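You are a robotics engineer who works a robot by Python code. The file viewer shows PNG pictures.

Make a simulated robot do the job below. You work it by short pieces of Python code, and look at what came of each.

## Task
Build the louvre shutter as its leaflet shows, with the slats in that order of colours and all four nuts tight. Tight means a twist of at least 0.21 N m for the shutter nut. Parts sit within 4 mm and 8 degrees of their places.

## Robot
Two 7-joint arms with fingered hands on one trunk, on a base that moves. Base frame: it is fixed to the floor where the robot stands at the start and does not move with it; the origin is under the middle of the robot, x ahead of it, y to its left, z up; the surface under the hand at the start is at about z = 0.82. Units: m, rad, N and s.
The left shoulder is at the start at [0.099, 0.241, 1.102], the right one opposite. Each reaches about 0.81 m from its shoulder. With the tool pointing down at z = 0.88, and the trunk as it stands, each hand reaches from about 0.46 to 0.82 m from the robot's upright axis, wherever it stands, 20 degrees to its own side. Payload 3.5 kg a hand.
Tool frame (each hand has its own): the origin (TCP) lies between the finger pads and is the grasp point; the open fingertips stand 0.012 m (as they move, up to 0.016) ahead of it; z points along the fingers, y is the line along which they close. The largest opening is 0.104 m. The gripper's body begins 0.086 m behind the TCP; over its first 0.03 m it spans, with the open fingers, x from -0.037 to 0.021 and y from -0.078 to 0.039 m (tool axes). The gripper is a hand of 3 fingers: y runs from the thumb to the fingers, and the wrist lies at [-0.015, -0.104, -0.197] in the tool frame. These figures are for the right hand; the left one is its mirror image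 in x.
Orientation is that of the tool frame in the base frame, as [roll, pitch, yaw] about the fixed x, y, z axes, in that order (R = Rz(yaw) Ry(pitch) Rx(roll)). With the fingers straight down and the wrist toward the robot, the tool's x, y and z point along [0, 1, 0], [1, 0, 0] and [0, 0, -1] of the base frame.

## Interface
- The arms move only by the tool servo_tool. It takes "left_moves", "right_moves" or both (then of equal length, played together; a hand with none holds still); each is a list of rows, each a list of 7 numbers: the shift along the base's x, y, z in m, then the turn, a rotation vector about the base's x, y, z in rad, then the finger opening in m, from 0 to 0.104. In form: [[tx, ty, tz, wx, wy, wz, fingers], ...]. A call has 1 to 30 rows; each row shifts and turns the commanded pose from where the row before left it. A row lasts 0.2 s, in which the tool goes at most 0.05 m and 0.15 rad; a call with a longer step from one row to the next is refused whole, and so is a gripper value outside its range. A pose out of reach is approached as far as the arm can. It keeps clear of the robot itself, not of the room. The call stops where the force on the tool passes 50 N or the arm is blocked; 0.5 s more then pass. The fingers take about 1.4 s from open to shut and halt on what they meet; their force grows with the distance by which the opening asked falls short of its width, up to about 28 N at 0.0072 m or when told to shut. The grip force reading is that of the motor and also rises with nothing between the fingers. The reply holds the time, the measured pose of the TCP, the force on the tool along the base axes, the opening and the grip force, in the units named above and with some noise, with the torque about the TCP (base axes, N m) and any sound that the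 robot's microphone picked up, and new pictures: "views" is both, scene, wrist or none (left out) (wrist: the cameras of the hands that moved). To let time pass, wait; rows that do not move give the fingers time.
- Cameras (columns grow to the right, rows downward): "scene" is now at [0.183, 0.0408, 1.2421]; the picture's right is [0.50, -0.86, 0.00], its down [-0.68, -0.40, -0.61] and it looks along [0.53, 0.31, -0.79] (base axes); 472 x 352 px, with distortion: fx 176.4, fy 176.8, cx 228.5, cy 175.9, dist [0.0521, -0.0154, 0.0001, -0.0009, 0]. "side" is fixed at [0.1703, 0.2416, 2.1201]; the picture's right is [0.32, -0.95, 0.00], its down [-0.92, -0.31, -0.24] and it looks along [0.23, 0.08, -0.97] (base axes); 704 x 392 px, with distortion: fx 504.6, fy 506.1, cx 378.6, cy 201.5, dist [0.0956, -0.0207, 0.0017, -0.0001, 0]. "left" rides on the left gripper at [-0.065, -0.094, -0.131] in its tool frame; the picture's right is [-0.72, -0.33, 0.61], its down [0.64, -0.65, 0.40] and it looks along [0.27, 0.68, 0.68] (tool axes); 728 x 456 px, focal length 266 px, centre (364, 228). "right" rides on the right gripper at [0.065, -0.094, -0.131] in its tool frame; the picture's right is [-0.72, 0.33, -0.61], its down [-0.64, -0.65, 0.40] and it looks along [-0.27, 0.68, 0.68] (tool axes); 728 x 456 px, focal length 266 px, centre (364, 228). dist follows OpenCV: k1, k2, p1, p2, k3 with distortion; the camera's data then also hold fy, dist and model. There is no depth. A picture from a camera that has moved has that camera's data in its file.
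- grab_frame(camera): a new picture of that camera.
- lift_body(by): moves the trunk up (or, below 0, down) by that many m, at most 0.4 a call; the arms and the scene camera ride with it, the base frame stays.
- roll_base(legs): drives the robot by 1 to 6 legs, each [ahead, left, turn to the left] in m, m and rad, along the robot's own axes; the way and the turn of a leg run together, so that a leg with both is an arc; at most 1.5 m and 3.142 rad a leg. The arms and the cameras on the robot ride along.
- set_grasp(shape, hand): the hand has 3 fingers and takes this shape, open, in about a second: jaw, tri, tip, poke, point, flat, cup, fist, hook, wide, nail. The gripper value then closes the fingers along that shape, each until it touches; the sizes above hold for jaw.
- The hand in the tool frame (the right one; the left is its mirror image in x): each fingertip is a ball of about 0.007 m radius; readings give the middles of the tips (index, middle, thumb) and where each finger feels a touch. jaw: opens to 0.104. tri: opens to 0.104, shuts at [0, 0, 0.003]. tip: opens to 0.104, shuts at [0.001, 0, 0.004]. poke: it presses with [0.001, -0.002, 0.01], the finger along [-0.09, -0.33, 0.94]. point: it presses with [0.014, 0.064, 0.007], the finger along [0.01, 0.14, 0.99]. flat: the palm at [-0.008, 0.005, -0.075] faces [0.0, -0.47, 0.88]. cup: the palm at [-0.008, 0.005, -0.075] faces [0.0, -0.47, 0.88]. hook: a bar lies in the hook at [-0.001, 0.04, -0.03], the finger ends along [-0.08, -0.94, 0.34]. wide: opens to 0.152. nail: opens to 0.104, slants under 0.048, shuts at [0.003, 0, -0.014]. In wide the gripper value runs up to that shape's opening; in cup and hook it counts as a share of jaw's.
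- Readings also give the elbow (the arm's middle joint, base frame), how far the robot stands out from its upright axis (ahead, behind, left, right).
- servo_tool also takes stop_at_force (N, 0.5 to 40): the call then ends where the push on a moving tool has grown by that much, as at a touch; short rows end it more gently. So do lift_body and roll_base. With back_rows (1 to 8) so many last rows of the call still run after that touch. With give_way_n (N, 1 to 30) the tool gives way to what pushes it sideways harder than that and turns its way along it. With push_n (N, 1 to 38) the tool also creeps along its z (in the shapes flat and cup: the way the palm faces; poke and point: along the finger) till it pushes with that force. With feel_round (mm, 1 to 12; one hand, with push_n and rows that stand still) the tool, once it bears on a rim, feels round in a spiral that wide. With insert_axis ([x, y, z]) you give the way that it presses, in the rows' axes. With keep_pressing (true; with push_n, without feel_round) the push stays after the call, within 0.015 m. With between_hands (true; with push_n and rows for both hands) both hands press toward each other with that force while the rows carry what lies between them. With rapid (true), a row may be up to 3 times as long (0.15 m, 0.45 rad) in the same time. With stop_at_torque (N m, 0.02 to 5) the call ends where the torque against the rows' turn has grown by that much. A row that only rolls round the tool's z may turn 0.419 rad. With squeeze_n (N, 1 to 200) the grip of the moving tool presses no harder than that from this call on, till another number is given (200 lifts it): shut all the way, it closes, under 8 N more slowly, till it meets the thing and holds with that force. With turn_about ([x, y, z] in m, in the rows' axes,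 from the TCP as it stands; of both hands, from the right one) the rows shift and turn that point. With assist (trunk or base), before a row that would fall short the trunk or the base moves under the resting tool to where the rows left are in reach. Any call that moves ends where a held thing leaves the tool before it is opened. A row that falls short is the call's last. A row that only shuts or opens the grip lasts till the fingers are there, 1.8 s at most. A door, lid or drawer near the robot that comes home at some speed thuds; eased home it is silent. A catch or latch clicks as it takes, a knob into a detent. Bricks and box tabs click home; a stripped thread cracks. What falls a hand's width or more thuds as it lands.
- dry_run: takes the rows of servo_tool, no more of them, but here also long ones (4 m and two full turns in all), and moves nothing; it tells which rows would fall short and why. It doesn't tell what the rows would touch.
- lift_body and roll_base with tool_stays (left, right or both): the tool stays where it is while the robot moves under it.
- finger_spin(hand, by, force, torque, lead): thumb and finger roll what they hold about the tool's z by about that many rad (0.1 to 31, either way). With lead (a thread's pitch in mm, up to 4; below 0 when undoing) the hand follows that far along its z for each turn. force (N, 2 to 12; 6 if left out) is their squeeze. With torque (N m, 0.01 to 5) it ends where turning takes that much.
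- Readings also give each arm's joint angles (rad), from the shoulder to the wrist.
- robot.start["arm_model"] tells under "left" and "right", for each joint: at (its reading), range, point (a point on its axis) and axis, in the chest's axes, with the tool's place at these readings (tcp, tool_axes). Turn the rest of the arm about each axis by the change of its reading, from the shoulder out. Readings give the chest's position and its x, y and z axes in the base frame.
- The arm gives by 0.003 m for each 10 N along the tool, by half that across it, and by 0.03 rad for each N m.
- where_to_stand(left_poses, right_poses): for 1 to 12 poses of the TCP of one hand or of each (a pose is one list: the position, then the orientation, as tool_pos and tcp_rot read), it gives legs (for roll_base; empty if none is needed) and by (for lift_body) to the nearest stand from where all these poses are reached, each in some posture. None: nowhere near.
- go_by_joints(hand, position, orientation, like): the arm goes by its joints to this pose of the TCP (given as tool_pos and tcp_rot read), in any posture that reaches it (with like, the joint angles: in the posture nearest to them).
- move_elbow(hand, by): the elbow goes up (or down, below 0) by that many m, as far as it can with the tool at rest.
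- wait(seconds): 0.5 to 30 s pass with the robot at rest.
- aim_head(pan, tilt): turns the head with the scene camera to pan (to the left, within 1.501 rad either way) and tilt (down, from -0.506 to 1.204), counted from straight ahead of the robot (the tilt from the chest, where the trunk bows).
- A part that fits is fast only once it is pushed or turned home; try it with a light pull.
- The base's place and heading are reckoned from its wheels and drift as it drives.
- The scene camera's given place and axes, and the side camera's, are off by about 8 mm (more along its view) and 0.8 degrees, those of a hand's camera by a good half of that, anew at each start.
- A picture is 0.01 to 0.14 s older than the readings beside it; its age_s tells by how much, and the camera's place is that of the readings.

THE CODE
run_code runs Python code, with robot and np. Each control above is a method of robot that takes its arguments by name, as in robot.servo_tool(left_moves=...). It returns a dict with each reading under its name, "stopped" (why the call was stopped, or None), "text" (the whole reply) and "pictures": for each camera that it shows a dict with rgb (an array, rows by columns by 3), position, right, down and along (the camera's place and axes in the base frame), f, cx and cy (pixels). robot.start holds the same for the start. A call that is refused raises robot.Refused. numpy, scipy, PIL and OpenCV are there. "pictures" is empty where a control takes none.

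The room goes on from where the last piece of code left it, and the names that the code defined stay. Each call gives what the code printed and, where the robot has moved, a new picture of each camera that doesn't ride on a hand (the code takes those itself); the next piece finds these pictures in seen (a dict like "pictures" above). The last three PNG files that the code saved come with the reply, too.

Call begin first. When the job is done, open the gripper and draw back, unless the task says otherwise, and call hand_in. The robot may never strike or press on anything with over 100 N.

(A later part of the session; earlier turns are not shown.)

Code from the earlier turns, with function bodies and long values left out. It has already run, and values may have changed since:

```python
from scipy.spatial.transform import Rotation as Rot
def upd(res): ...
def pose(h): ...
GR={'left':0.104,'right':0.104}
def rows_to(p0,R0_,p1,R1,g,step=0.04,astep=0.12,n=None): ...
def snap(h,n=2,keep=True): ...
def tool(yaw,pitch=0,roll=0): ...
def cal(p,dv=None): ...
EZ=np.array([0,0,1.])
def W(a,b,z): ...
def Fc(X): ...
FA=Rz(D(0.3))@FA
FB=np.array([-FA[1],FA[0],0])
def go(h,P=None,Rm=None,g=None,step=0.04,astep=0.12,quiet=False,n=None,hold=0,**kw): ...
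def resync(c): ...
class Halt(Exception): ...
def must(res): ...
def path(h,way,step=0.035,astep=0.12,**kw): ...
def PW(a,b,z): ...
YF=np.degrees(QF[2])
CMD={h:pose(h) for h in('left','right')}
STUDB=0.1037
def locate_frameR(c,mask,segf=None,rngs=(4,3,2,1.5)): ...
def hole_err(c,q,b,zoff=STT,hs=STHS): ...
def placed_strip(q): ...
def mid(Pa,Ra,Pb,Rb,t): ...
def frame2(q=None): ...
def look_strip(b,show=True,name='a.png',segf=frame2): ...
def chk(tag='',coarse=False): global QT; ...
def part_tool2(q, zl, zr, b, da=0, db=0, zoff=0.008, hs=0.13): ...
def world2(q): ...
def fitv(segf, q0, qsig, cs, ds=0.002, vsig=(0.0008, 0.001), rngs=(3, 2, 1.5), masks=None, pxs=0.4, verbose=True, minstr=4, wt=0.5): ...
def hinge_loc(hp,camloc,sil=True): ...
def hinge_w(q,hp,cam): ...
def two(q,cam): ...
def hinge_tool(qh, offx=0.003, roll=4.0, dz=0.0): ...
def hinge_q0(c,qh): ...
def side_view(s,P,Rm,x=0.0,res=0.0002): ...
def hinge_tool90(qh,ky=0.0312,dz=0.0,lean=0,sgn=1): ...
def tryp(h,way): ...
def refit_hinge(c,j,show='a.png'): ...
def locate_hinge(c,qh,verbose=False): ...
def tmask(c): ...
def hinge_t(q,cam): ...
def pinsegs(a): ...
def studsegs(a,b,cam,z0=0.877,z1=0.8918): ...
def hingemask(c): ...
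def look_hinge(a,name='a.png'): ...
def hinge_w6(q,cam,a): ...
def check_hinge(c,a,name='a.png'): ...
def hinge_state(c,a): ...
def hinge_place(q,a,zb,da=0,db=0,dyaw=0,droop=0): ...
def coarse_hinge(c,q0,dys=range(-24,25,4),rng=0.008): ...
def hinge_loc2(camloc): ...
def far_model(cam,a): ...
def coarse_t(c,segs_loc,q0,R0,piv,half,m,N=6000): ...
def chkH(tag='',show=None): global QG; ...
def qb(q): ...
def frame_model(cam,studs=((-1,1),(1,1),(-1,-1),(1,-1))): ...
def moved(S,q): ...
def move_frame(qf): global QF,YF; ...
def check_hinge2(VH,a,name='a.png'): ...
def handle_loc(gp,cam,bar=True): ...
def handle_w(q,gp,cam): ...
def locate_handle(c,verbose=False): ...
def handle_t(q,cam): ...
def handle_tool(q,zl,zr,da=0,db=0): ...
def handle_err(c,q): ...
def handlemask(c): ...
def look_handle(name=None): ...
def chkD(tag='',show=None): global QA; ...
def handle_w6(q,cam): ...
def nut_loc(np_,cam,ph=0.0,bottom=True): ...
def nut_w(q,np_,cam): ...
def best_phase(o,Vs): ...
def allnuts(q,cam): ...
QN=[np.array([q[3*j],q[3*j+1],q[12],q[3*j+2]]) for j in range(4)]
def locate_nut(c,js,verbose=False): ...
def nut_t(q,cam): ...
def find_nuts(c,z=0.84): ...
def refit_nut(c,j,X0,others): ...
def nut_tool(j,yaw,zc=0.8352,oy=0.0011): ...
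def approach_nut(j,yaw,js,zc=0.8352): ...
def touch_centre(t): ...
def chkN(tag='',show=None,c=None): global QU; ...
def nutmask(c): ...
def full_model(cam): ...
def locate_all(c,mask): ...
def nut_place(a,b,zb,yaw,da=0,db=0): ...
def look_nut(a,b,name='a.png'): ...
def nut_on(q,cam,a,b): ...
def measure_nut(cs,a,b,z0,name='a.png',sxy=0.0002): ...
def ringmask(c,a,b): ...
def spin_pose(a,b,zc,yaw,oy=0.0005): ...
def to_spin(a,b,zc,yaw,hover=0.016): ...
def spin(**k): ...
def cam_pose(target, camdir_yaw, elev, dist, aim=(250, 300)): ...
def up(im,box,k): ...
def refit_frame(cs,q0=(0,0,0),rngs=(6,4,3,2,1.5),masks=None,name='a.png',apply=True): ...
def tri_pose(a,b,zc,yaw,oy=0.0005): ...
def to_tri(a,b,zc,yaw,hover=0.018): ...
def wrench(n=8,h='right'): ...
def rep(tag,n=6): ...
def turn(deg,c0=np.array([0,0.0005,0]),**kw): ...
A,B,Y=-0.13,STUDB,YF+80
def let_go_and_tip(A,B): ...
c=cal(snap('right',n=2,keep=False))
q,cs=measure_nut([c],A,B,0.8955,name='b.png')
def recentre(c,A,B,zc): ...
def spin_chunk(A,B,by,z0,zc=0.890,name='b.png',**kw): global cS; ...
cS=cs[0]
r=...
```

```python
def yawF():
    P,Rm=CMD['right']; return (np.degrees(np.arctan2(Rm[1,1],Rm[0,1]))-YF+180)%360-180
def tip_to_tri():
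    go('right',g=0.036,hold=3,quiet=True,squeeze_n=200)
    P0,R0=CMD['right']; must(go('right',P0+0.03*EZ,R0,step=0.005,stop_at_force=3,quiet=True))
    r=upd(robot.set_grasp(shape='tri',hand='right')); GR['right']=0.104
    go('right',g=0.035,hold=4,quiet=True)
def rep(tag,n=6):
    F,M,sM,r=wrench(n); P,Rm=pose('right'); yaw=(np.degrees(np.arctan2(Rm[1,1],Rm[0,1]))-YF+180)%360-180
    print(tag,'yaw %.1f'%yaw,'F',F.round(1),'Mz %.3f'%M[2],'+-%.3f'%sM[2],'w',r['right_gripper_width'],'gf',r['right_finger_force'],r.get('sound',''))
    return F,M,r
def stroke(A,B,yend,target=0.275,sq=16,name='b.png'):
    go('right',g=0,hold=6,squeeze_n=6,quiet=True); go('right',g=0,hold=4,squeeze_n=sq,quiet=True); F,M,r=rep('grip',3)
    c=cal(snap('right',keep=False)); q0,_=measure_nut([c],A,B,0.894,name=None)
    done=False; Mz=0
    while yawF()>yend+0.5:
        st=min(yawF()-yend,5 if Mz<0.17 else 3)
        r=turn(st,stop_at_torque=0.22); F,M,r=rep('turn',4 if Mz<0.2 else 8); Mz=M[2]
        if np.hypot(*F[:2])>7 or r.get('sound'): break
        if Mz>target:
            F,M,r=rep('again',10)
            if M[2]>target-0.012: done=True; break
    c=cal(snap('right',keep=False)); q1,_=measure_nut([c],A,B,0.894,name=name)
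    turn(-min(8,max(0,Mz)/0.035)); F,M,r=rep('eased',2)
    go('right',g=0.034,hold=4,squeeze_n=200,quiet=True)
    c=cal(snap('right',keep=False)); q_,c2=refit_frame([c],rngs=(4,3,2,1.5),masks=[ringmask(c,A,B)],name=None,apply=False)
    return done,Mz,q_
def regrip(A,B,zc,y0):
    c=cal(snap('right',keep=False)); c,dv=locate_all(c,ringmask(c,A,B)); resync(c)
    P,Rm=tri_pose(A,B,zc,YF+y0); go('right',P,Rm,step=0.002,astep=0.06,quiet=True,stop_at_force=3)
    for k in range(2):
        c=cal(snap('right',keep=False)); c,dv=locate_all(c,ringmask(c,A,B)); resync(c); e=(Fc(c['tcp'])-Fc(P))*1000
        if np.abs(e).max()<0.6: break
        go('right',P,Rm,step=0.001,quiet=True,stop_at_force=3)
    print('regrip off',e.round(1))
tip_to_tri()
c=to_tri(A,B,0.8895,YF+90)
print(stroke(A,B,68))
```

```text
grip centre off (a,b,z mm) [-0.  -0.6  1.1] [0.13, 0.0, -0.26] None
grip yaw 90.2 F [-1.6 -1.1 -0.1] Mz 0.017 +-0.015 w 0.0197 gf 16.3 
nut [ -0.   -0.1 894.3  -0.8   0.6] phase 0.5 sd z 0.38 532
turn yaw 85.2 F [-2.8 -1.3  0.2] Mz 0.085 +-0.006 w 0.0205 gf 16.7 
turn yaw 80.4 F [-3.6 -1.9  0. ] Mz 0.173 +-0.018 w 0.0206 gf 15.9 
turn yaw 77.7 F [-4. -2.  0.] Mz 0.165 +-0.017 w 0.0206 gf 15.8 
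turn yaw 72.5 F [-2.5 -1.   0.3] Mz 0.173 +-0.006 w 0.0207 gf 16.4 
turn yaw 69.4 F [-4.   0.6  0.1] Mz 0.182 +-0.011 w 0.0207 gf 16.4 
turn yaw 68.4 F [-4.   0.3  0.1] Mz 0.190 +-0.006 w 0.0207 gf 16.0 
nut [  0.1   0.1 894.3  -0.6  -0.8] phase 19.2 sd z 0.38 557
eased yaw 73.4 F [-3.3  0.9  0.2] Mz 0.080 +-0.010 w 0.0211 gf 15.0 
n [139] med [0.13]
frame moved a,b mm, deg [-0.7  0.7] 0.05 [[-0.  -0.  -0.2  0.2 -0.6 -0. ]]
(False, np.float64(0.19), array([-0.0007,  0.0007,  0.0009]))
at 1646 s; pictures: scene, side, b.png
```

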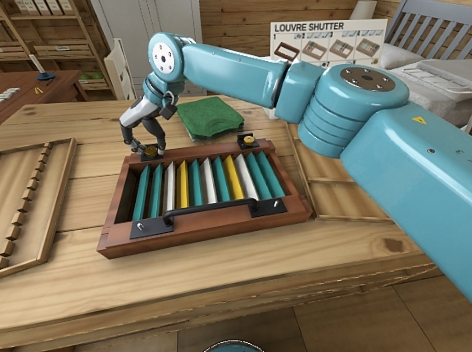

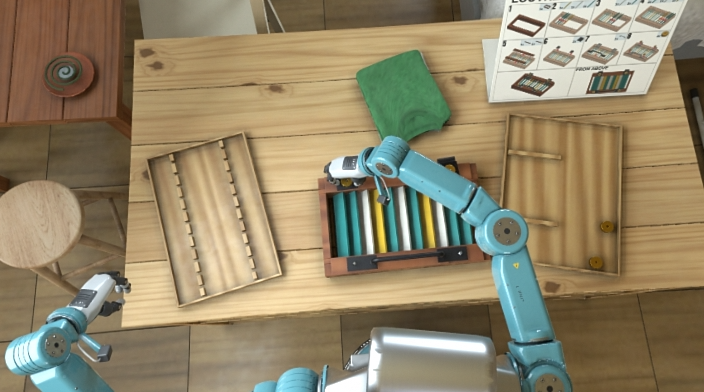

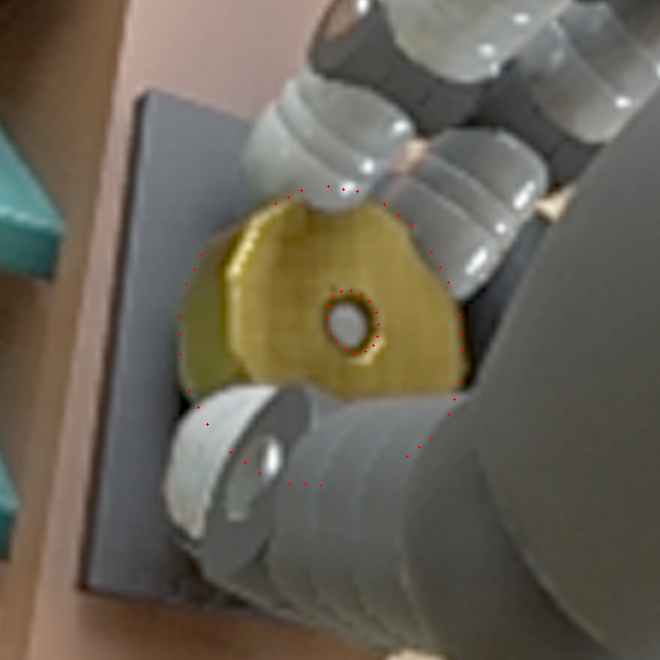

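```python
for k in range(2):
    regrip(A,B,0.8888,90)
    done,Mz,q_=stroke(A,B,66,sq=17); print(done,Mz,q_)
    if done or np.hypot(*(q_[:2]+q_[2]*np.array([-B,A])))>0.002: break
```

```text
regrip off [-0.5 -0.6 -0.1]
grip yaw 90.1 F [-0.3 -0.7 -0.2] Mz -0.010 +-0.017 w 0.0208 gf 16.6 
nut [ -0.   -0.1 894.2  -0.9   1.6] phase 21.2 sd z 0.37 685
turn yaw 85.4 F [-2.5 -1.3  0.1] Mz 0.068 +-0.005 w 0.0208 gf 16.8 
turn yaw 80.4 F [-3.4 -1.7 -0.1] Mz 0.065 +-0.009 w 0.0205 gf 16.7 
turn yaw 75.3 F [-4.6 -2.1 -0.1] Mz 0.130 +-0.018 w 0.0205 gf 17.0 
turn yaw 70.6 F [-4.3 -1.9 -0.2] Mz 0.185 +-0.003 w 0.0187 gf 16.4 
turn yaw 67.7 F [-5.1 -2.   0.1] Mz 0.200 +-0.015 w 0.0193 gf 17.1 
turn yaw 66.7 F [-5.1 -0.6  0. ] Mz 0.190 +-0.007 w 0.0198 gf 17.2 
nut [  0.    0.1 894.3  -0.4   0.1] phase 19.0 sd z 0.39 510
eased yaw 71.4 F [-3.8  0.3 -0.2] Mz 0.060 +-0.010 w 0.0196 gf 16.8 
n [133] med [0.11]
frame moved a,b mm, deg [-0.8  0.5] -0.13 [[-0.  -0.  -0.1 -0.  -0.2  0. ]]
False 0.18999999999999997 [-0.0008  0.0005 -0.0023]
regrip off [0.5 0.1 0. ]
grip yaw 90.1 F [ 0.9  1.5 -0.2] Mz 0.007 +-0.007 w 0.0207 gf 16.8 
nut [  0.    0.  894.1  -0.7   0.1] phase 19.4 sd z 0.42 540
turn yaw 85.4 F [ 1.  -0.1  0.4] Mz 0.140 +-0.014 w 0.0197 gf 17.1 
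turn yaw 80.2 F [-4.5 -1.7  0. ] Mz -0.010 +-0.026 w 0.0198 gf 17.4 
turn yaw 74.9 F [-5.7 -3.2 -0.1] Mz -0.062 +-0.018 w 0.02 gf 16.6 
turn yaw 70.2 F [-5.6 -0.5 -0. ] Mz 0.025 +-0.010 w 0.0198 gf 16.5 
turn yaw 66.5 F [-4.7 -0.2  0. ] Mz 0.140 +-0.009 w 0.0199 gf 17.7 
nut [ -0.   -0.  894.9   0.3   1. ] phase 26.5 sd z 0.43 410
eased yaw 70.2 F [-3.4 -2.  -0.2] Mz 0.120 +-0.000 w 0.0203 gf 17.1 
n [112] med [0.15]
frame moved a,b mm, deg [-0.3 -1.1] -0.31 [[ 0.   0.  -0.1  0.  -0.1  0. ]]
False 0.14 [-0.0003 -0.0011 -0.0054]
at 1709 s; pictures: scene, side, b.png
```

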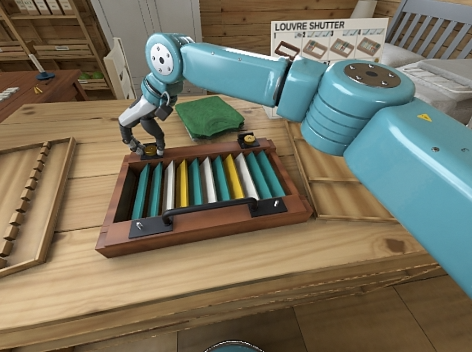

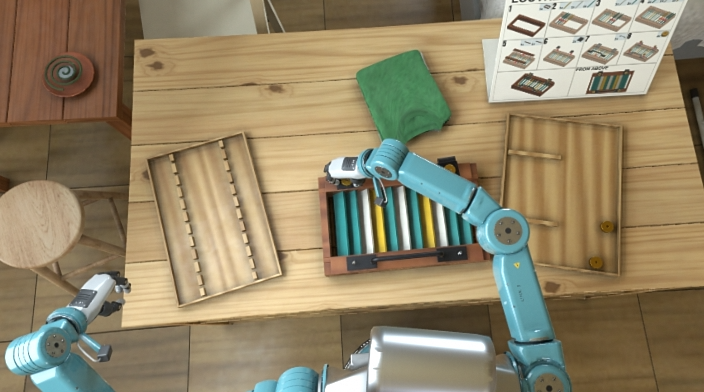

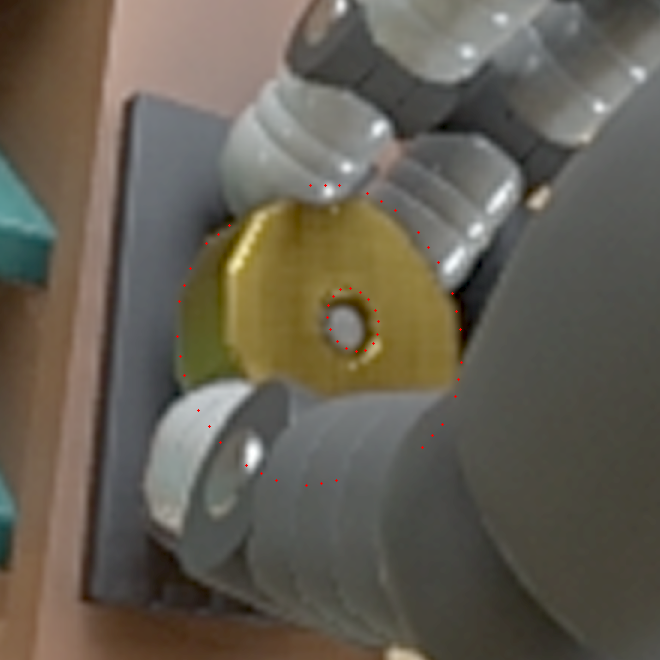

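```python
P0,R0=CMD['right']; must(go('right',P0+0.04*EZ,R0,step=0.005,stop_at_force=3,quiet=True))
c=cal(snap('right',n=3,keep=False)); q_,c2=refit_frame([c],rngs=(4,3,2,1.5),masks=[ringmask(c,A,B)],name=None,apply=True)
q,cs=measure_nut([c],A,B,0.894,name='a.png')
for y in(104,120,134):
    P,Rm=tri_pose(A,B,0.889,YF+y); rows=rows_to(*CMD['right'],P,Rm,0.035,0.04,0.12,None)
    print(y,robot.dry_run(right_moves=rows)['text'])
def plist(P,Rm): return list(map(float,P))+list(map(float,Rot.from_matrix(Rm).as_euler('xyz')))
print(robot.where_to_stand(right_poses=[plist(*tri_pose(A,B,z,YF+y)) for y in(66,100,134) for z in(0.889,0.93)])['text'])
```

```text
n [164] med [0.15]
frame moved a,b mm, deg [-1.2  1.8] -0.41 [[-0.  -0.  -0.1  0.1 -0.4  0. ]]
nut [  0.2   0.1 893.9  -3.9  -2.3] phase 17.4 sd z 0.37 1575
104 right hand would fall short: row 5 (row 5: joint 2 at its end (1 is at the shoulder); short by 0.008 m and 0.105 rad; the last pose is in reach with the trunk moved by -0.1 m; with assist the robot looks for a place from which the rows are in reach)
right fingertips at the last pose, as now bent (base frame): [[0.463, 0.443, 0.889], [0.478, 0.455, 0.889], [0.501, 0.411, 0.89]]
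120 right hand would fall short: row 5, 6, 7, 8 (row 5: joint 2 at its end (1 is at the shoulder); short by 0.006 m and 0.105 rad; no clear posture reaches the last pose from here; it does with the base 0.071 m ahead and 0.071 to the left; it does with the tool turned by [0.419, -0.297, 0.0] rad about the base axes; with assist the robot looks for a place from which the rows are in reach)
right fingertips at the last pose, as now bent (base frame): [[0.461, 0.437, 0.889], [0.471, 0.452, 0.889], [0.506, 0.416, 0.89]]
134 right hand would fall short: row 5, 6, 7, 8, 9, 10 (row 5: joint 2 at its end (1 is at the shoulder); short by 0.004 m and 0.105 rad; no clear posture reaches the last pose from here; it does with the base 0.2 m ahead and 0.0 to the left; with assist the robot looks for a place from which the rows are in reach)
right fingertips at the last pose, as now bent (base frame): [[0.459, 0.431, 0.889], [0.466, 0.447, 0.889], [0.508, 0.421, 0.89]]
legs: [[0.075, 0.15, 0.0], [0.0, 0.0, 0.262]]
by: 0.0
at 1712 s; pictures: scene, side, a.png
```

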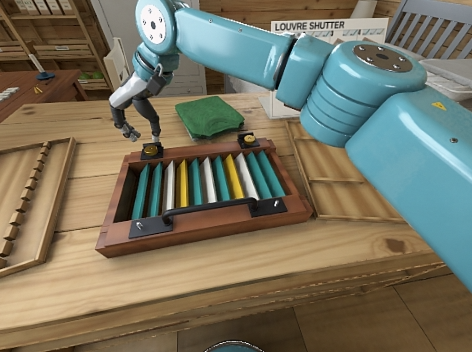

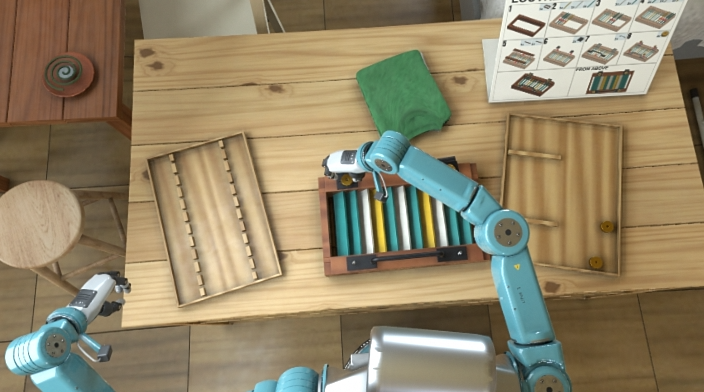

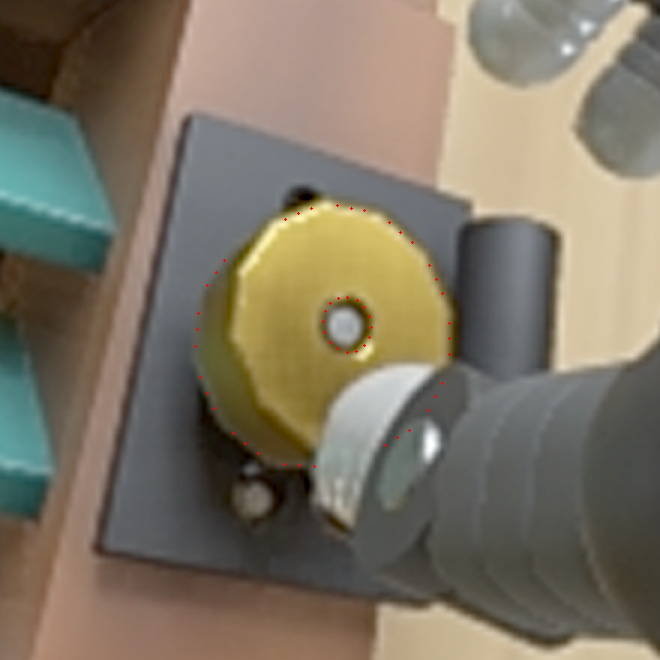

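```python
way=[(W(-0.12,0.10,0.96),tool(YF+65)),(W(0.16,0.08,0.97),tool(YF+50)),(PW(0.15,-0.067,0.95),tool(52.4)),(PW(0.15,-0.067,0.885),tool(52.4))]
path('right',way,step=0.025)
go('right',g=0.034,hold=3,quiet=True)
cT=cal(snap('right',n=3,keep=False)); print(cT['state']['right_elbow'])
refit_nut(cT,1,QN[1][:3],[3])
c,o=approach_nut(1,52.4,[1,3])
for y in(45,30,15,0,-15,-30,-45): print('NL',y,tryp('right',[tri_pose(-0.13,-STUDB,0.95,YF+y),tri_pose(-0.13,-STUDB,0.889,YF+y)]))
```

```text
[0.2767, -0.3861, 1.0335]
[149.9821 -66.1484 840.0827] 3.315798567424113
right t 1728.2 pos [ 0.5954 -0.2266  0.841 ] err mm [0.5 1.1 2.3] mrad [ 6.  5. -0.] F [0.4, 0.3, 0.9] w 0.0345 gf 0.2 | stop: None 
n [76] med [0.42]
[ 0.4 -0.1 -0.9 -0.   0.2 -1.1] (array([0.4, 1.4, 0.1]), array([ 4.3,  2.8, -0.1])) nut in tool [-0.6 -0.2 -1.3] [0.0, 0.33, 0.03] None
NL 45 (True, '')
NL 30 (False, 'right hand would fall short: row 8 (row 8: joint 4 at its end (1 is at the shoulder); short by 0.048 m and 0.0 rad; another postur')
NL 15 (False, 'right hand would fall short: row 7, 8, 9 (row 7: joint 4 at its end (1 is at the shoulder); short by 0.035 m and 0.017 rad; anothe')
NL 0 (False, 'right hand would fall short: row 6, 7, 8, 9, 10, 11, 12, 23 (row 6: joint 4 at its end (1 is at the shoulder); short by 0.02 m and')
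NL -15 (False, 'right hand would fall short: row 6, 7, 8, 9, 10, 11, 12, 13, 14, 18, 23 (row 6: joint 4 at its end (1 is at the shoulder); short b')
NL -30 (False, 'right hand would fall short: row 6, 7, 8, 9, 10, 11, 12, 13, 14, 20 (row 6: joint 4 at its end (1 is at the shoulder); short by 0.')
NL -45 (False, 'right hand would fall short: row 5, 6, 7, 8, 9, 10, 11, 12, 13, 14, 20 (row 5: joint 4 at its end (1 is at the shoulder); short by')
at 1729 s; pictures: scene, side, b.png
```

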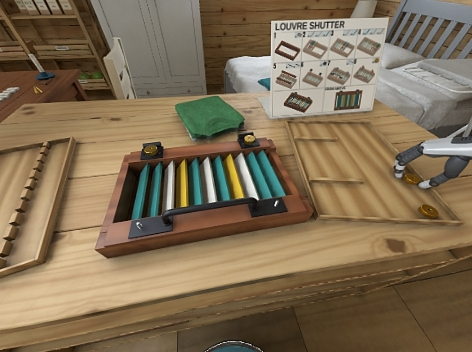

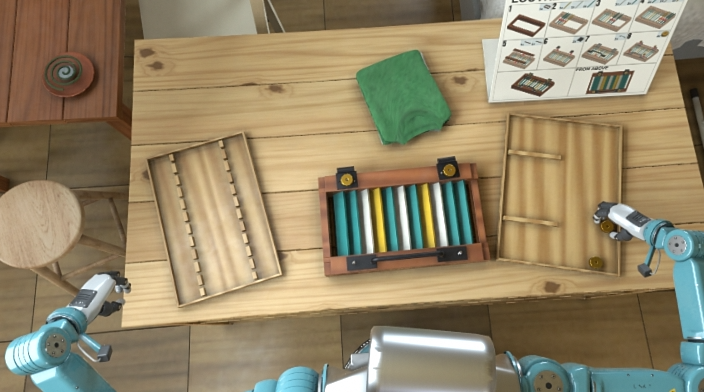

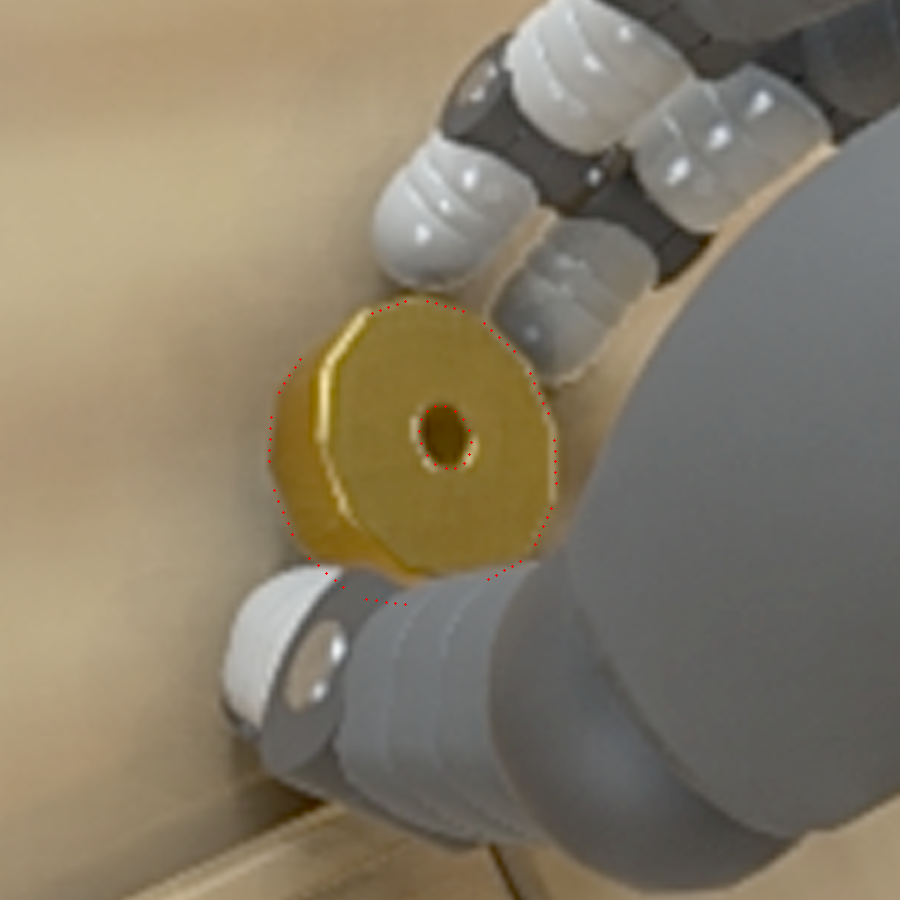

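```python
QU=np.r_[o,0,0,0]; TC=[]
go('right',g=0,hold=6,squeeze_n=5); chkN('grip')
P0,R0=CMD['right']; must(go('right',P0+0.008*EZ,R0,step=0.002,quiet=True)); chkN('up8')
must(go('right',P0+0.025*EZ,R0,step=0.004,quiet=True)); chkN('up25',show='b.png')
P0,R0=CMD['right']
wayF=[(np.r_[P0[:2],0.885],R0),(W(0.27,0.09,0.90),tool(YF+45)),(W(0.23,0.11,0.925),tool(YF+50)),(W(0.0,0.11,0.925),tool(YF+45)),(W(-0.175,0.09,0.925),tool(YF+30))]
for y in(45,30,15,0,-15,-30):
    print(y,tryp('right',wayF+[(W(-0.17,-0.09,0.925),tool(YF+y)),nut_place(-0.13,-STUDB,0.882,YF+y)]))
```

```text
right t 1731.0 pos [ 0.5954 -0.2267  0.841 ] err mm [ 0.2 -0.4  2.2] mrad [ 1. -0.  1.] F [-0.02, -0.07, -0.06] w 0.0238 gf 4.5 | stop: None 
grip 1731.6 [-0.5  1.3 -0.5  3.6 -8.4 42.3] 789 0.0212 4.7 [0.06, -0.19, 0.13] [[0.0061, 0.0145, 0.0035], [-0.0061, 0.014, 0.0031], [0.0005, -0.0128, 0.0033]]
up8 1733.4 [ -0.4   1.3  -0.3   5.4 -20.3  78. ] 769 0.0208 5.4 [0.16, -0.15, -0.51] [[0.0063, 0.014, 0.0033], [-0.0065, 0.0137, 0.0042], [0.001, -0.0124, 0.0039]]
up25 1735.3 [ -0.3   1.2  -0.5  11.1 -27.8 504. ] 758 0.0208 5.2 [0.11, 0.28, -0.07] [[0.006, 0.0139, 0.005], [-0.0059, 0.0134, 0.0044], [0.0008, -0.0129, 0.0044]]
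45 (True, '')
30 (True, '')
15 (True, '')
0 (True, '')
-15 (True, '')
-30 (False, 'right hand would fall short: row 24, 25 (row 24: joint 2 at its end (1 is at the shoulder); short by 0.028 m and 0.175 rad; anothe')
at 1735 s; pictures: scene, side, b.png
```

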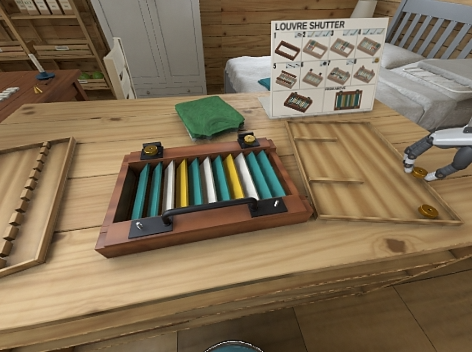

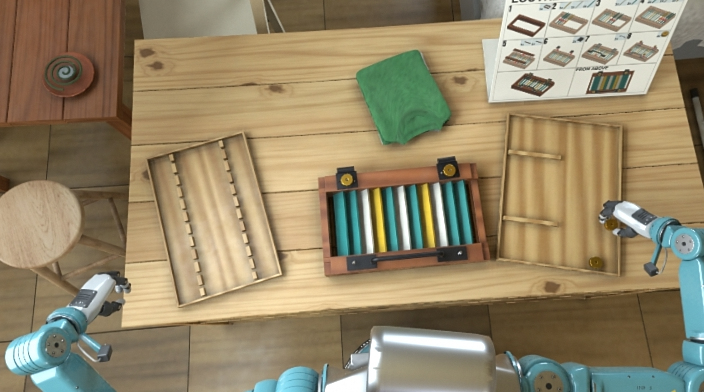

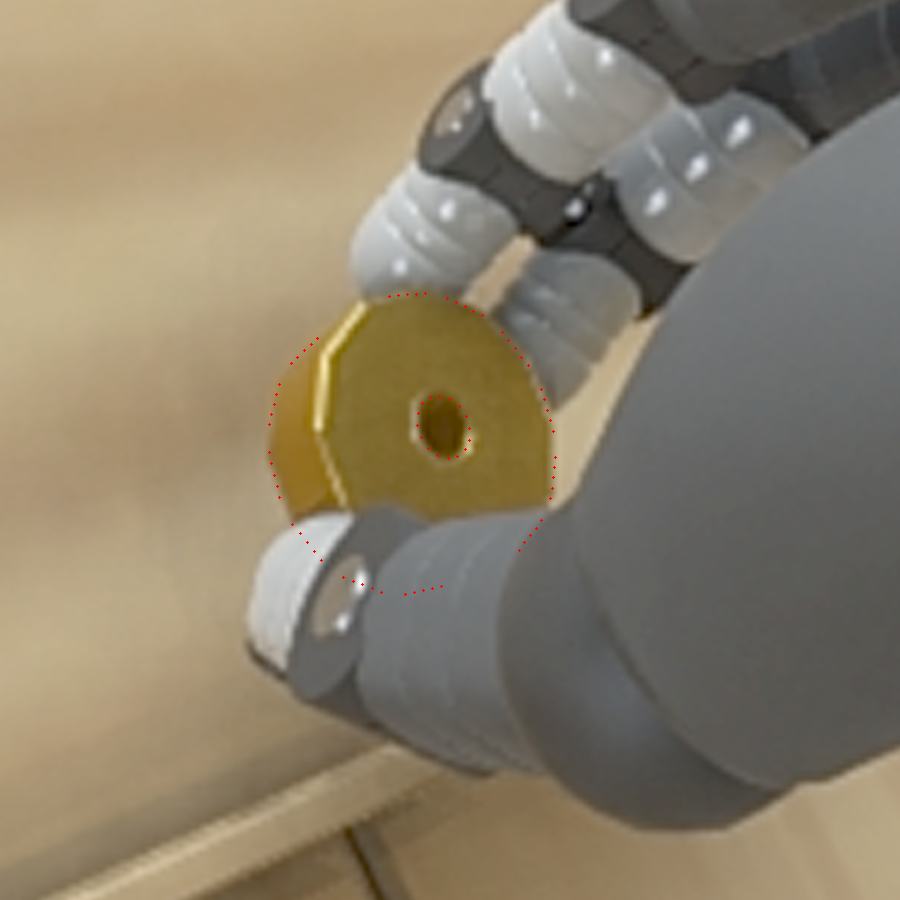

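```python
A,B,Y=-0.13,-STUDB,YF+25
way=wayF+[(W(-0.175,0.0,0.925),tool(Y)),(W(-0.17,-0.09,0.925),tool(Y)),nut_place(A,B,0.908,Y)]
for k,(P,Rm) in enumerate(way):
    r=must(go('right',P,Rm,step=0.008,astep=0.035,quiet=True,stop_at_force=5 if k>5 else None) if k>5 else go('right',P,Rm,step=0.008,astep=0.035,quiet=True)); chkN('w%d'%k); print(r['right_elbow'])
    if r['right_elbow'][2]<0.97: raise Halt('elbow low')
c,e=look_nut(A,B)
```

```text
w0 1736.6 [ -0.1   1.1  -0.7   9.6 -13.5  56.5] 929 0.0208 5.3 [-0.11, 0.29, -0.93] [[0.0057, 0.0138, 0.0041], [-0.0066, 0.0138, 0.0037], [0.0011, -0.0127, 0.0043]]
[0.2724, -0.3875, 1.0318]
w1 1745.5 [ -0.4   1.1  -1.5   2.9   9.8 456.3] 780 0.0214 5.6 [0.4, 0.2, -0.37] [[0.0055, 0.0148, 0.004], [-0.006, 0.0149, 0.0055], [0.0005, -0.013, 0.003]]
[0.4345, -0.2567, 1.0502]
w2 1748.3 [-0.4  1.2 -1.2  8.1 13.8  5. ] 930 0.0228 5.2 [-0.2, -0.08, -0.82] [[0.0059, 0.0145, 0.004], [-0.0056, 0.0141, 0.0048], [0.0011, -0.0132, 0.0023]]
[0.4573, -0.2179, 1.0649]
w3 1755.0 [ -0.2   1.   -0.5  10.5   6.1 324.5] 888 0.0226 4.7 [0.25, 0.01, -0.67] [[0.006, 0.0139, 0.0043], [-0.0058, 0.0135, 0.0041], [0.0012, -0.0139, 0.0032]]
[0.474, -0.0663, 1.095]
w4 1760.6 [ -0.4   0.9  -1.1   0.3   9.6 118. ] 792 0.0224 4.7 [0.35, 0.0, -0.44] [[0.0058, 0.0139, 0.004], [-0.0063, 0.0142, 0.0045], [0.0003, -0.0128, 0.0036]]
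[0.4035, 0.0931, 1.1042]
w5 1763.8 [-0.   0.8 -0.9  6.5 10.2 10.2] 910 0.0224 5.2 [-0.11, -0.06, -0.53] [[0.0055, 0.0139, 0.0044], [-0.0064, 0.0135, 0.005], [0.0004, -0.0128, 0.0037]]
[0.4122, 0.0749, 1.1238]
w6 1768.3 [  0.1   0.9  -0.9  -4.1  27.4 325.5] 960 0.0224 4.9 [-0.31, 0.27, -0.36] [[0.0056, 0.0138, 0.0033], [-0.0057, 0.014, 0.0044], [-0.0006, -0.0131, 0.0034]]
[0.4009, 0.071, 1.1459]
w7 1771.1 [  0.3   0.9  -1.3   5.3  17.  493.1] 959 0.0235 4.8 [0.12, 0.1, -0.55] [[0.0062, 0.0145, 0.0031], [-0.0051, 0.0139, 0.0043], [0.0007, -0.0129, 0.0024]]
[0.4244, 0.0389, 1.1506]
 1771.6 [  0.3   1.1  -1.1   9.2  12.9 491.6] 959 0.0235 4.7 [-0.27, 0.34, -0.63] [[0.006, 0.0153, 0.004], [-0.006, 0.0146, 0.0038], [0.0013, -0.0134, 0.0027]]
dv [-0.9 -1.1  0.8  0.3  2.2  0.2] resync (array([ 0.7, -2. ,  1.5]), array([-0.5, -6.9,  4.1])) nut bottom [ 1.5 -0.5 17.1]
at 1772 s; pictures: scene, side, a.png
```

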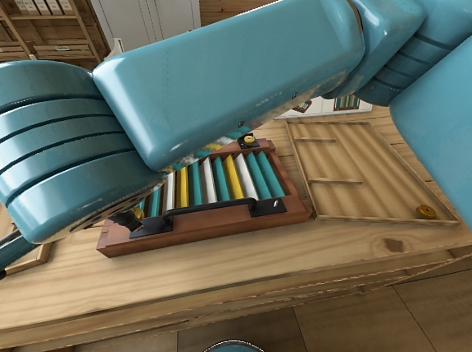

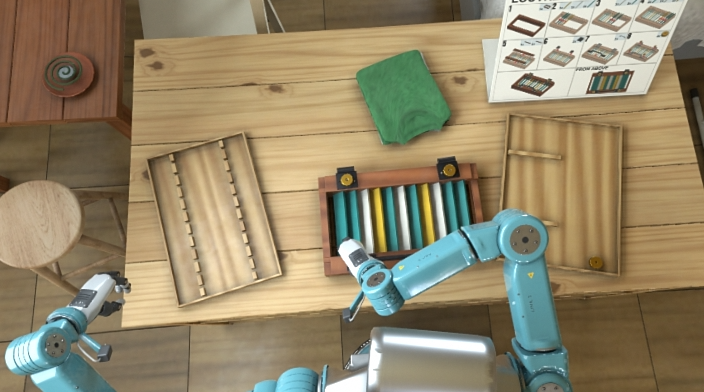

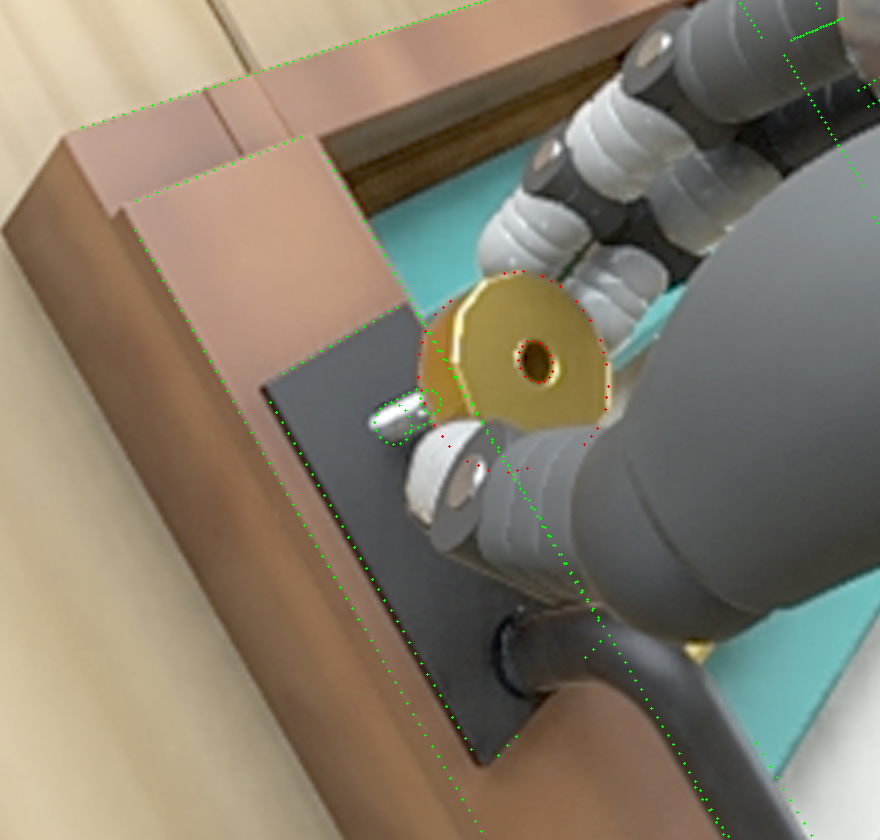

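```python
QU[3:5]*=0.5
must(go('right',*nut_place(A,B,0.903,Y),step=0.003,stop_at_force=2,quiet=True)); c,e=look_nut(A,B,None)
QU[3:5]*=0.5
must(go('right',*nut_place(A,B,0.8975,Y),step=0.002,stop_at_force=2,quiet=True)); c,e=look_nut(A,B)
```

```text
1773.2 [-0.3  1.4 -1.  11.7  7.6 15.9] 921 0.0246 5.0 [0.17, -0.59, -0.7] [[0.006, 0.0142, 0.0038], [-0.0056, 0.0146, 0.0044], [-0.0002, -0.0118, 0.0033]]
dv [-0.3 -0.8  0.3 -0.3  2.9  0.9] resync (array([ 0.5, -0.4,  0.2]), array([-4.3,  0.3,  5.8])) nut bottom [ 1.   0.7 10.1]
 1774.6 [-0.1  1.3 -0.9 10.3 12.4 88.9] 930 0.0239 4.7 [0.28, -0.2, -0.65] [[0.0053, 0.014, 0.0043], [-0.0057, 0.0144, 0.0043], [0.0005, -0.0135, 0.0031]]
dv [ 0.  -1.2 -0.2  1.1  1.3  0.4] resync (array([-0.8,  0.3, -0. ]), array([ 3.7, -0. , -5.8])) nut bottom [-0.8 -0.8  4.4]
at 1775 s; pictures: scene, side, a.png
```

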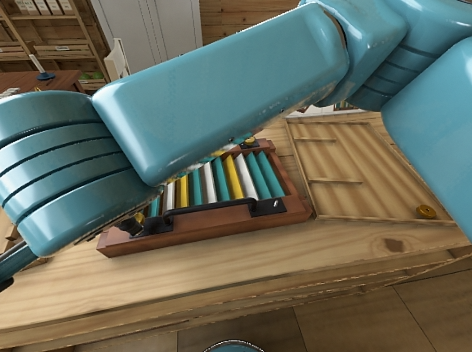

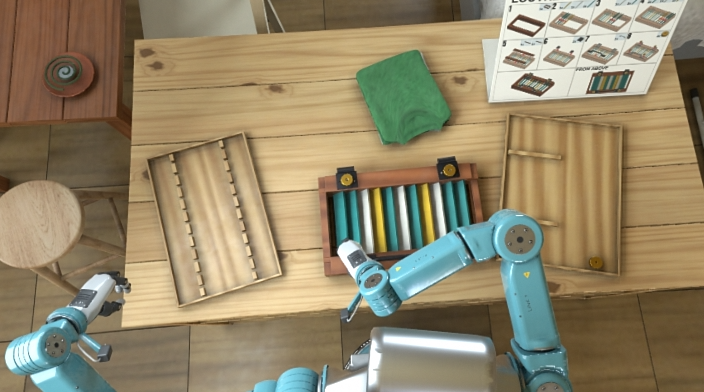

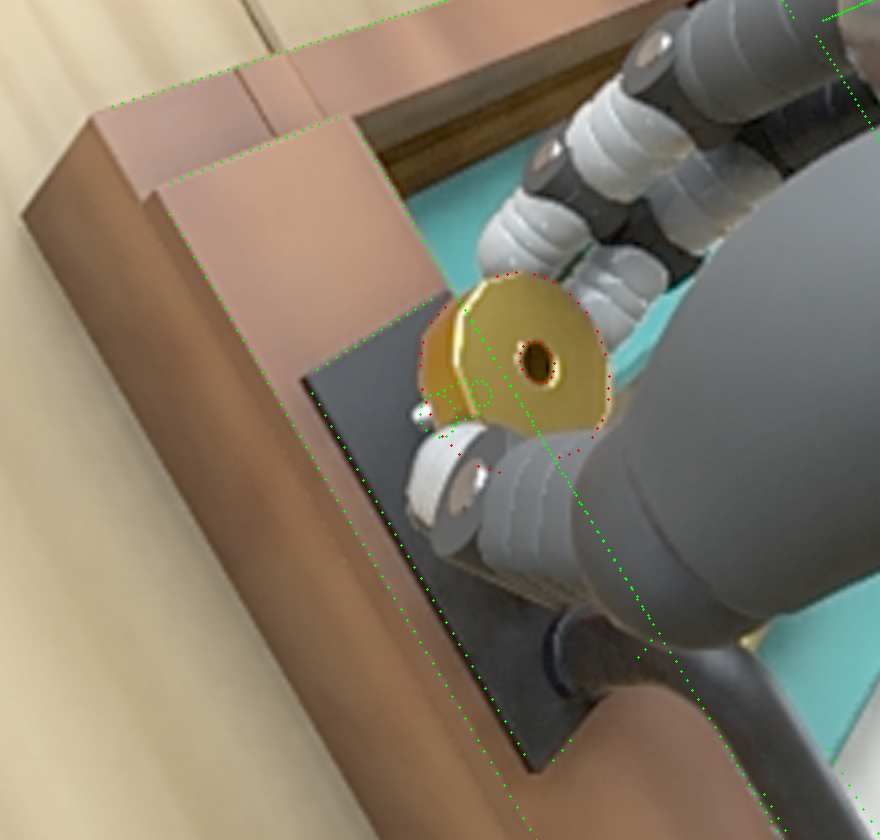

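```python
P0,R0=CMD['right']
r=go('right',P0+0.7*(-e[0]*FA-e[1]*FB)/1000-0.0015*EZ,R0,step=0.001,stop_at_force=2,quiet=True); c,e=look_nut(A,B,None)
P0,R0=CMD['right']
r=go('right',P0+0.7*(-e[0]*FA-e[1]*FB)/1000-(e[2]/1000+0.005)*EZ,R0,step=0.0007,stop_at_force=2); c,e=look_nut(A,B)
if not r['stopped']:
    P0,R0=CMD['right']; r=go('right',P0-0.007*EZ,R0,step=0.0006,stop_at_force=2.2); c,e=look_nut(A,B)
```

```text
1775.9 [  0.1   1.1  -1.1   9.7  18.1 499.2] 930 0.0239 5.1 [0.02, 0.41, -0.36] [[0.0066, 0.0131, 0.0041], [-0.0058, 0.0145, 0.0042], [-0.0004, -0.0133, 0.0032]]
dv [-0.6 -1.8  0.   0.6  0.7 -0.4] resync (array([-0.6, -0.4,  0.1]), array([ 0.1,  0.7, -0.2])) nut bottom [-0.2 -1.3  3.1]
right t 1778.5 pos [0.2944 0.3439 0.9001] err mm [1.4 1.5 0.2] mrad [-1. -1.  0.] F [1.0, -0.5, -0.1] w 0.0239 gf 5.3 | stop: None 
 1779.0 [  0.1   0.9  -1.3   9.8  14.2 135.6] 920 0.0239 4.7 [-0.42, -0.06, -0.35] [[0.0064, 0.0138, 0.0037], [-0.0058, 0.0142, 0.0044], [0.0002, -0.0127, 0.0032]]
dv [-0.8 -1.3  0.3 -0.4  0.7  1.1] resync (array([1. , 0.4, 0.3]), array([-0.2, -1. ,  1.3])) nut bottom [ 0.1  0.5 -4.5]
right t 1780.6 pos [0.2946 0.3437 0.8969] err mm [0.6 0.9 3.7] mrad [-0. -0. -1.] F [-0.4, -0.4, -1.1] w 0.0235 gf 4.7 | stop: stopped in row 5 (right hand): the force on the tool changed by as much as was asked; the commanded pose now lies on the row's line, as far along as the tool got 
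 1781.1 [  0.5   0.9  -0.9   7.9  13.2 133.5] 920 0.0235 4.6 [-0.24, -0.08, -1.29] [[0.0063, 0.0141, 0.0041], [-0.0051, 0.0136, 0.0037], [0.001, -0.0133, 0.0032]]
dv [ 0.2 -1.8  0.4 -0.5  0.6  0.7] resync (array([-0.5, -1.7,  0.2]), array([-0.1, -0.2,  1.5])) nut bottom [ 0.4  0.2 -8. ]
at 1781 s; pictures: scene, side, a.png
```

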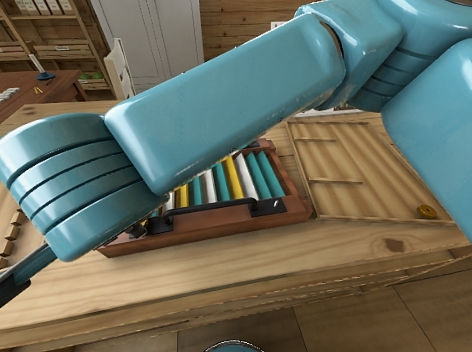

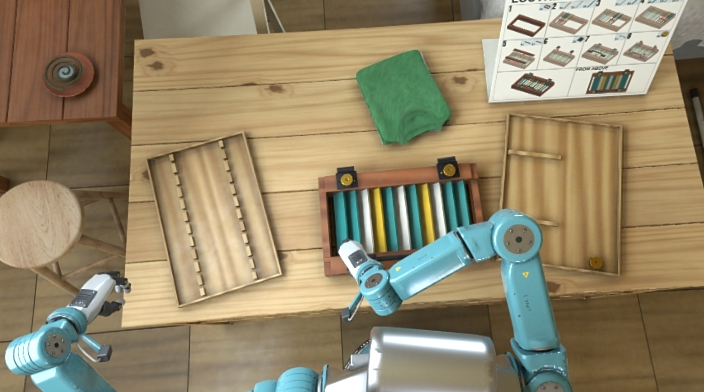

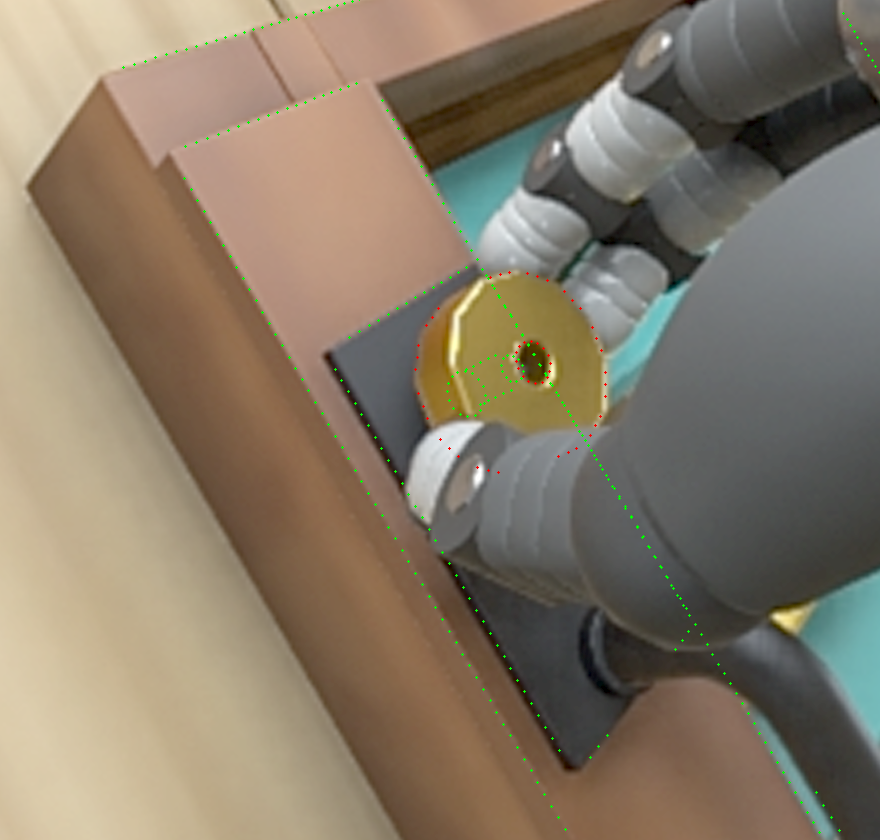

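```python
let_go_and_tip(A,B)
cS=to_spin(A,B,0.8925,YF+15)
r,q,q_=spin_chunk(A,B,12.5,0.8957,zc=0.8922,lead=1.0,torque=0.06,force=5)
if not r['stopped']: r,q,q_=spin_chunk(A,B,8.0,0.8945,zc=0.8908,lead=1.0,torque=0.06,force=5)
```

```text
nut [  0.2  -0.  898.1  -0.9   1.1] phase 26.9 sd z 0.35 1749
pinch centre off (a,b,z mm) [ 0.6  0.4 -0.7] [0.05, 0.37, -0.24] None
was off [ 0.6  0.4 -0.4]
None ['t: 1832.9', 'fingers rolled: 12.444', 'strokes: 18']
n [275] med [0.29]
frame moved a,b mm, deg [-0.4 -0. ] -0.15 [[ 0.  -0.   0.9 -1.9  0.9  0. ]]
nut [  0.4  -0.1 896.5  -4.1   1.9] phase 28.3 sd z 0.32 951
tcp [-0.1295 -0.1037  0.8936] yaw 15.174813568515322
was off [ 0.1  0.4 -0.7]
None ['t: 1860.2', 'fingers rolled: 7.976', 'strokes: 12']
n [268] med [0.27]
frame moved a,b mm, deg [-0.2  0.5] -0.16 [[-0.  -0.   1.1 -1.6  0.8  0. ]]
nut [  0.4  -0.1 894.9  -2.9   0.3] phase 9.1 sd z 0.32 960
tcp [-0.1296 -0.104   0.893 ] yaw 15.180639433469342
at 1861 s; pictures: scene, side, a.png, b.png
```

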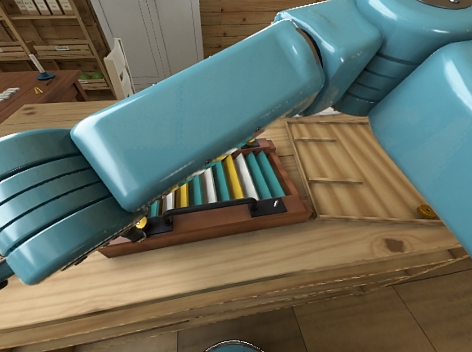

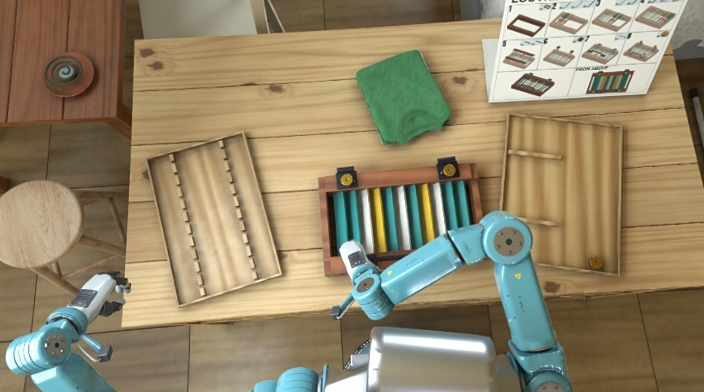

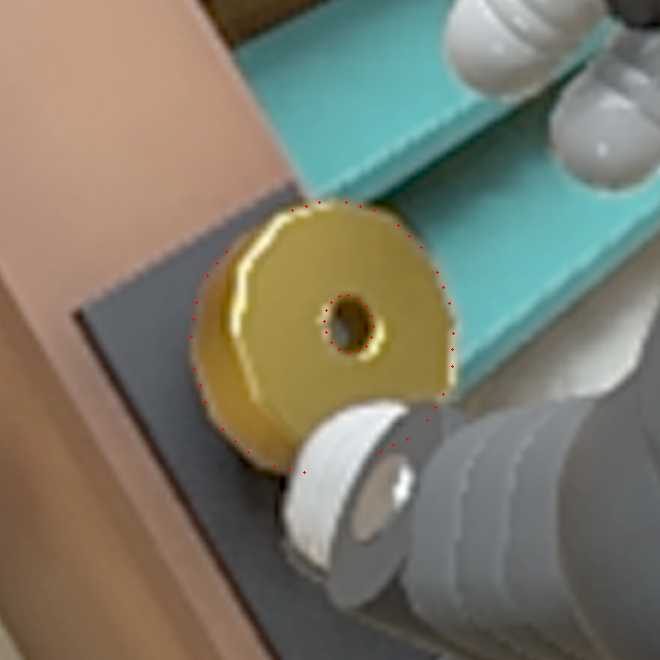

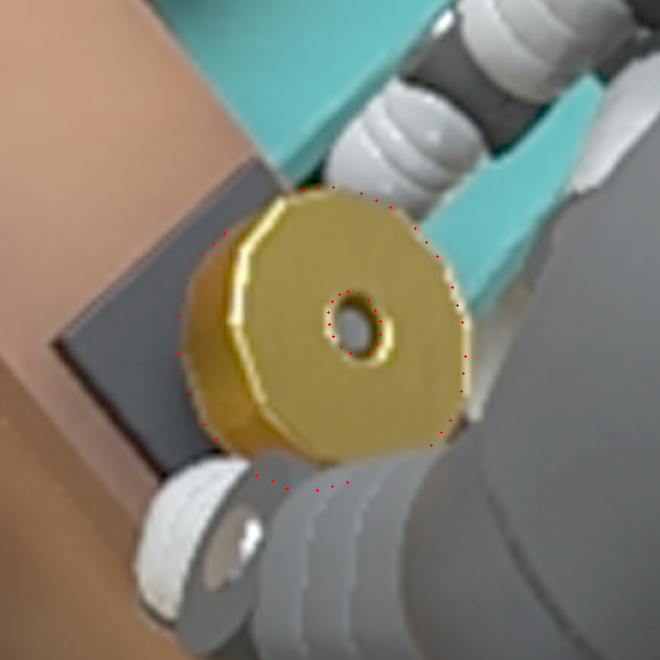

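```python
A=-0.1294
for k in range(6):
    r,q,q_=spin_chunk(A,B,1.3,0.8942,zc=0.8900,lead=1.0,torque=0.06,force=5)
    if r['stopped'] or np.hypot(*(q_[:2]+q_[2]*np.array([-B,A])))>0.002: break
```

```text
was off [-0.6  0.1 -0.5]
None ['t: 1868.3', 'fingers rolled: 1.257', 'strokes: 3']
n [265] med [0.27]
frame moved a,b mm, deg [-0.3  1.2] -0.12 [[-0.  -0.   1.2 -1.6  0.7 -0. ]]
nut [  0.1  -0.  894.5  -0.1   1.7] phase 17.5 sd z 0.31 1263
tcp [-0.1293 -0.1038  0.8931] yaw 15.18869286786759
was off [-0.3  0.3 -0.4]
None ['t: 1878.5', 'fingers rolled: 1.257', 'strokes: 3']
n [252] med [0.18]
frame moved a,b mm, deg [0.2 0.8] -0.09 [[-0.  -0.   0.9 -1.2  0.6 -0. ]]
nut [  0.1   0.  894.2  -0.6   2.1] phase 20.9 sd z 0.32 1175
tcp [-0.129  -0.1037  0.8929] yaw 15.173874296689025
was off [-0.   0.4 -0.6]
the twist at the wrist rose to the torque asked for ['t: 1886.6', 'fingers rolled: 1.065', 'strokes: 2', 'stopped: the twist at the wrist rose to the torque asked for']
n [271] med [0.25]
frame moved a,b mm, deg [-0.6  0.3] -0.21 [[-0.  -0.   1.3 -1.2  0.6  0. ]]
nut [  0.1  -0.  894.4   0.6   1.3] phase 14.7 sd z 0.31 1301
tcp [-0.1282 -0.1052  0.8945] yaw 15.125983305066573
at 1887 s; pictures: scene, side, b.png
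```

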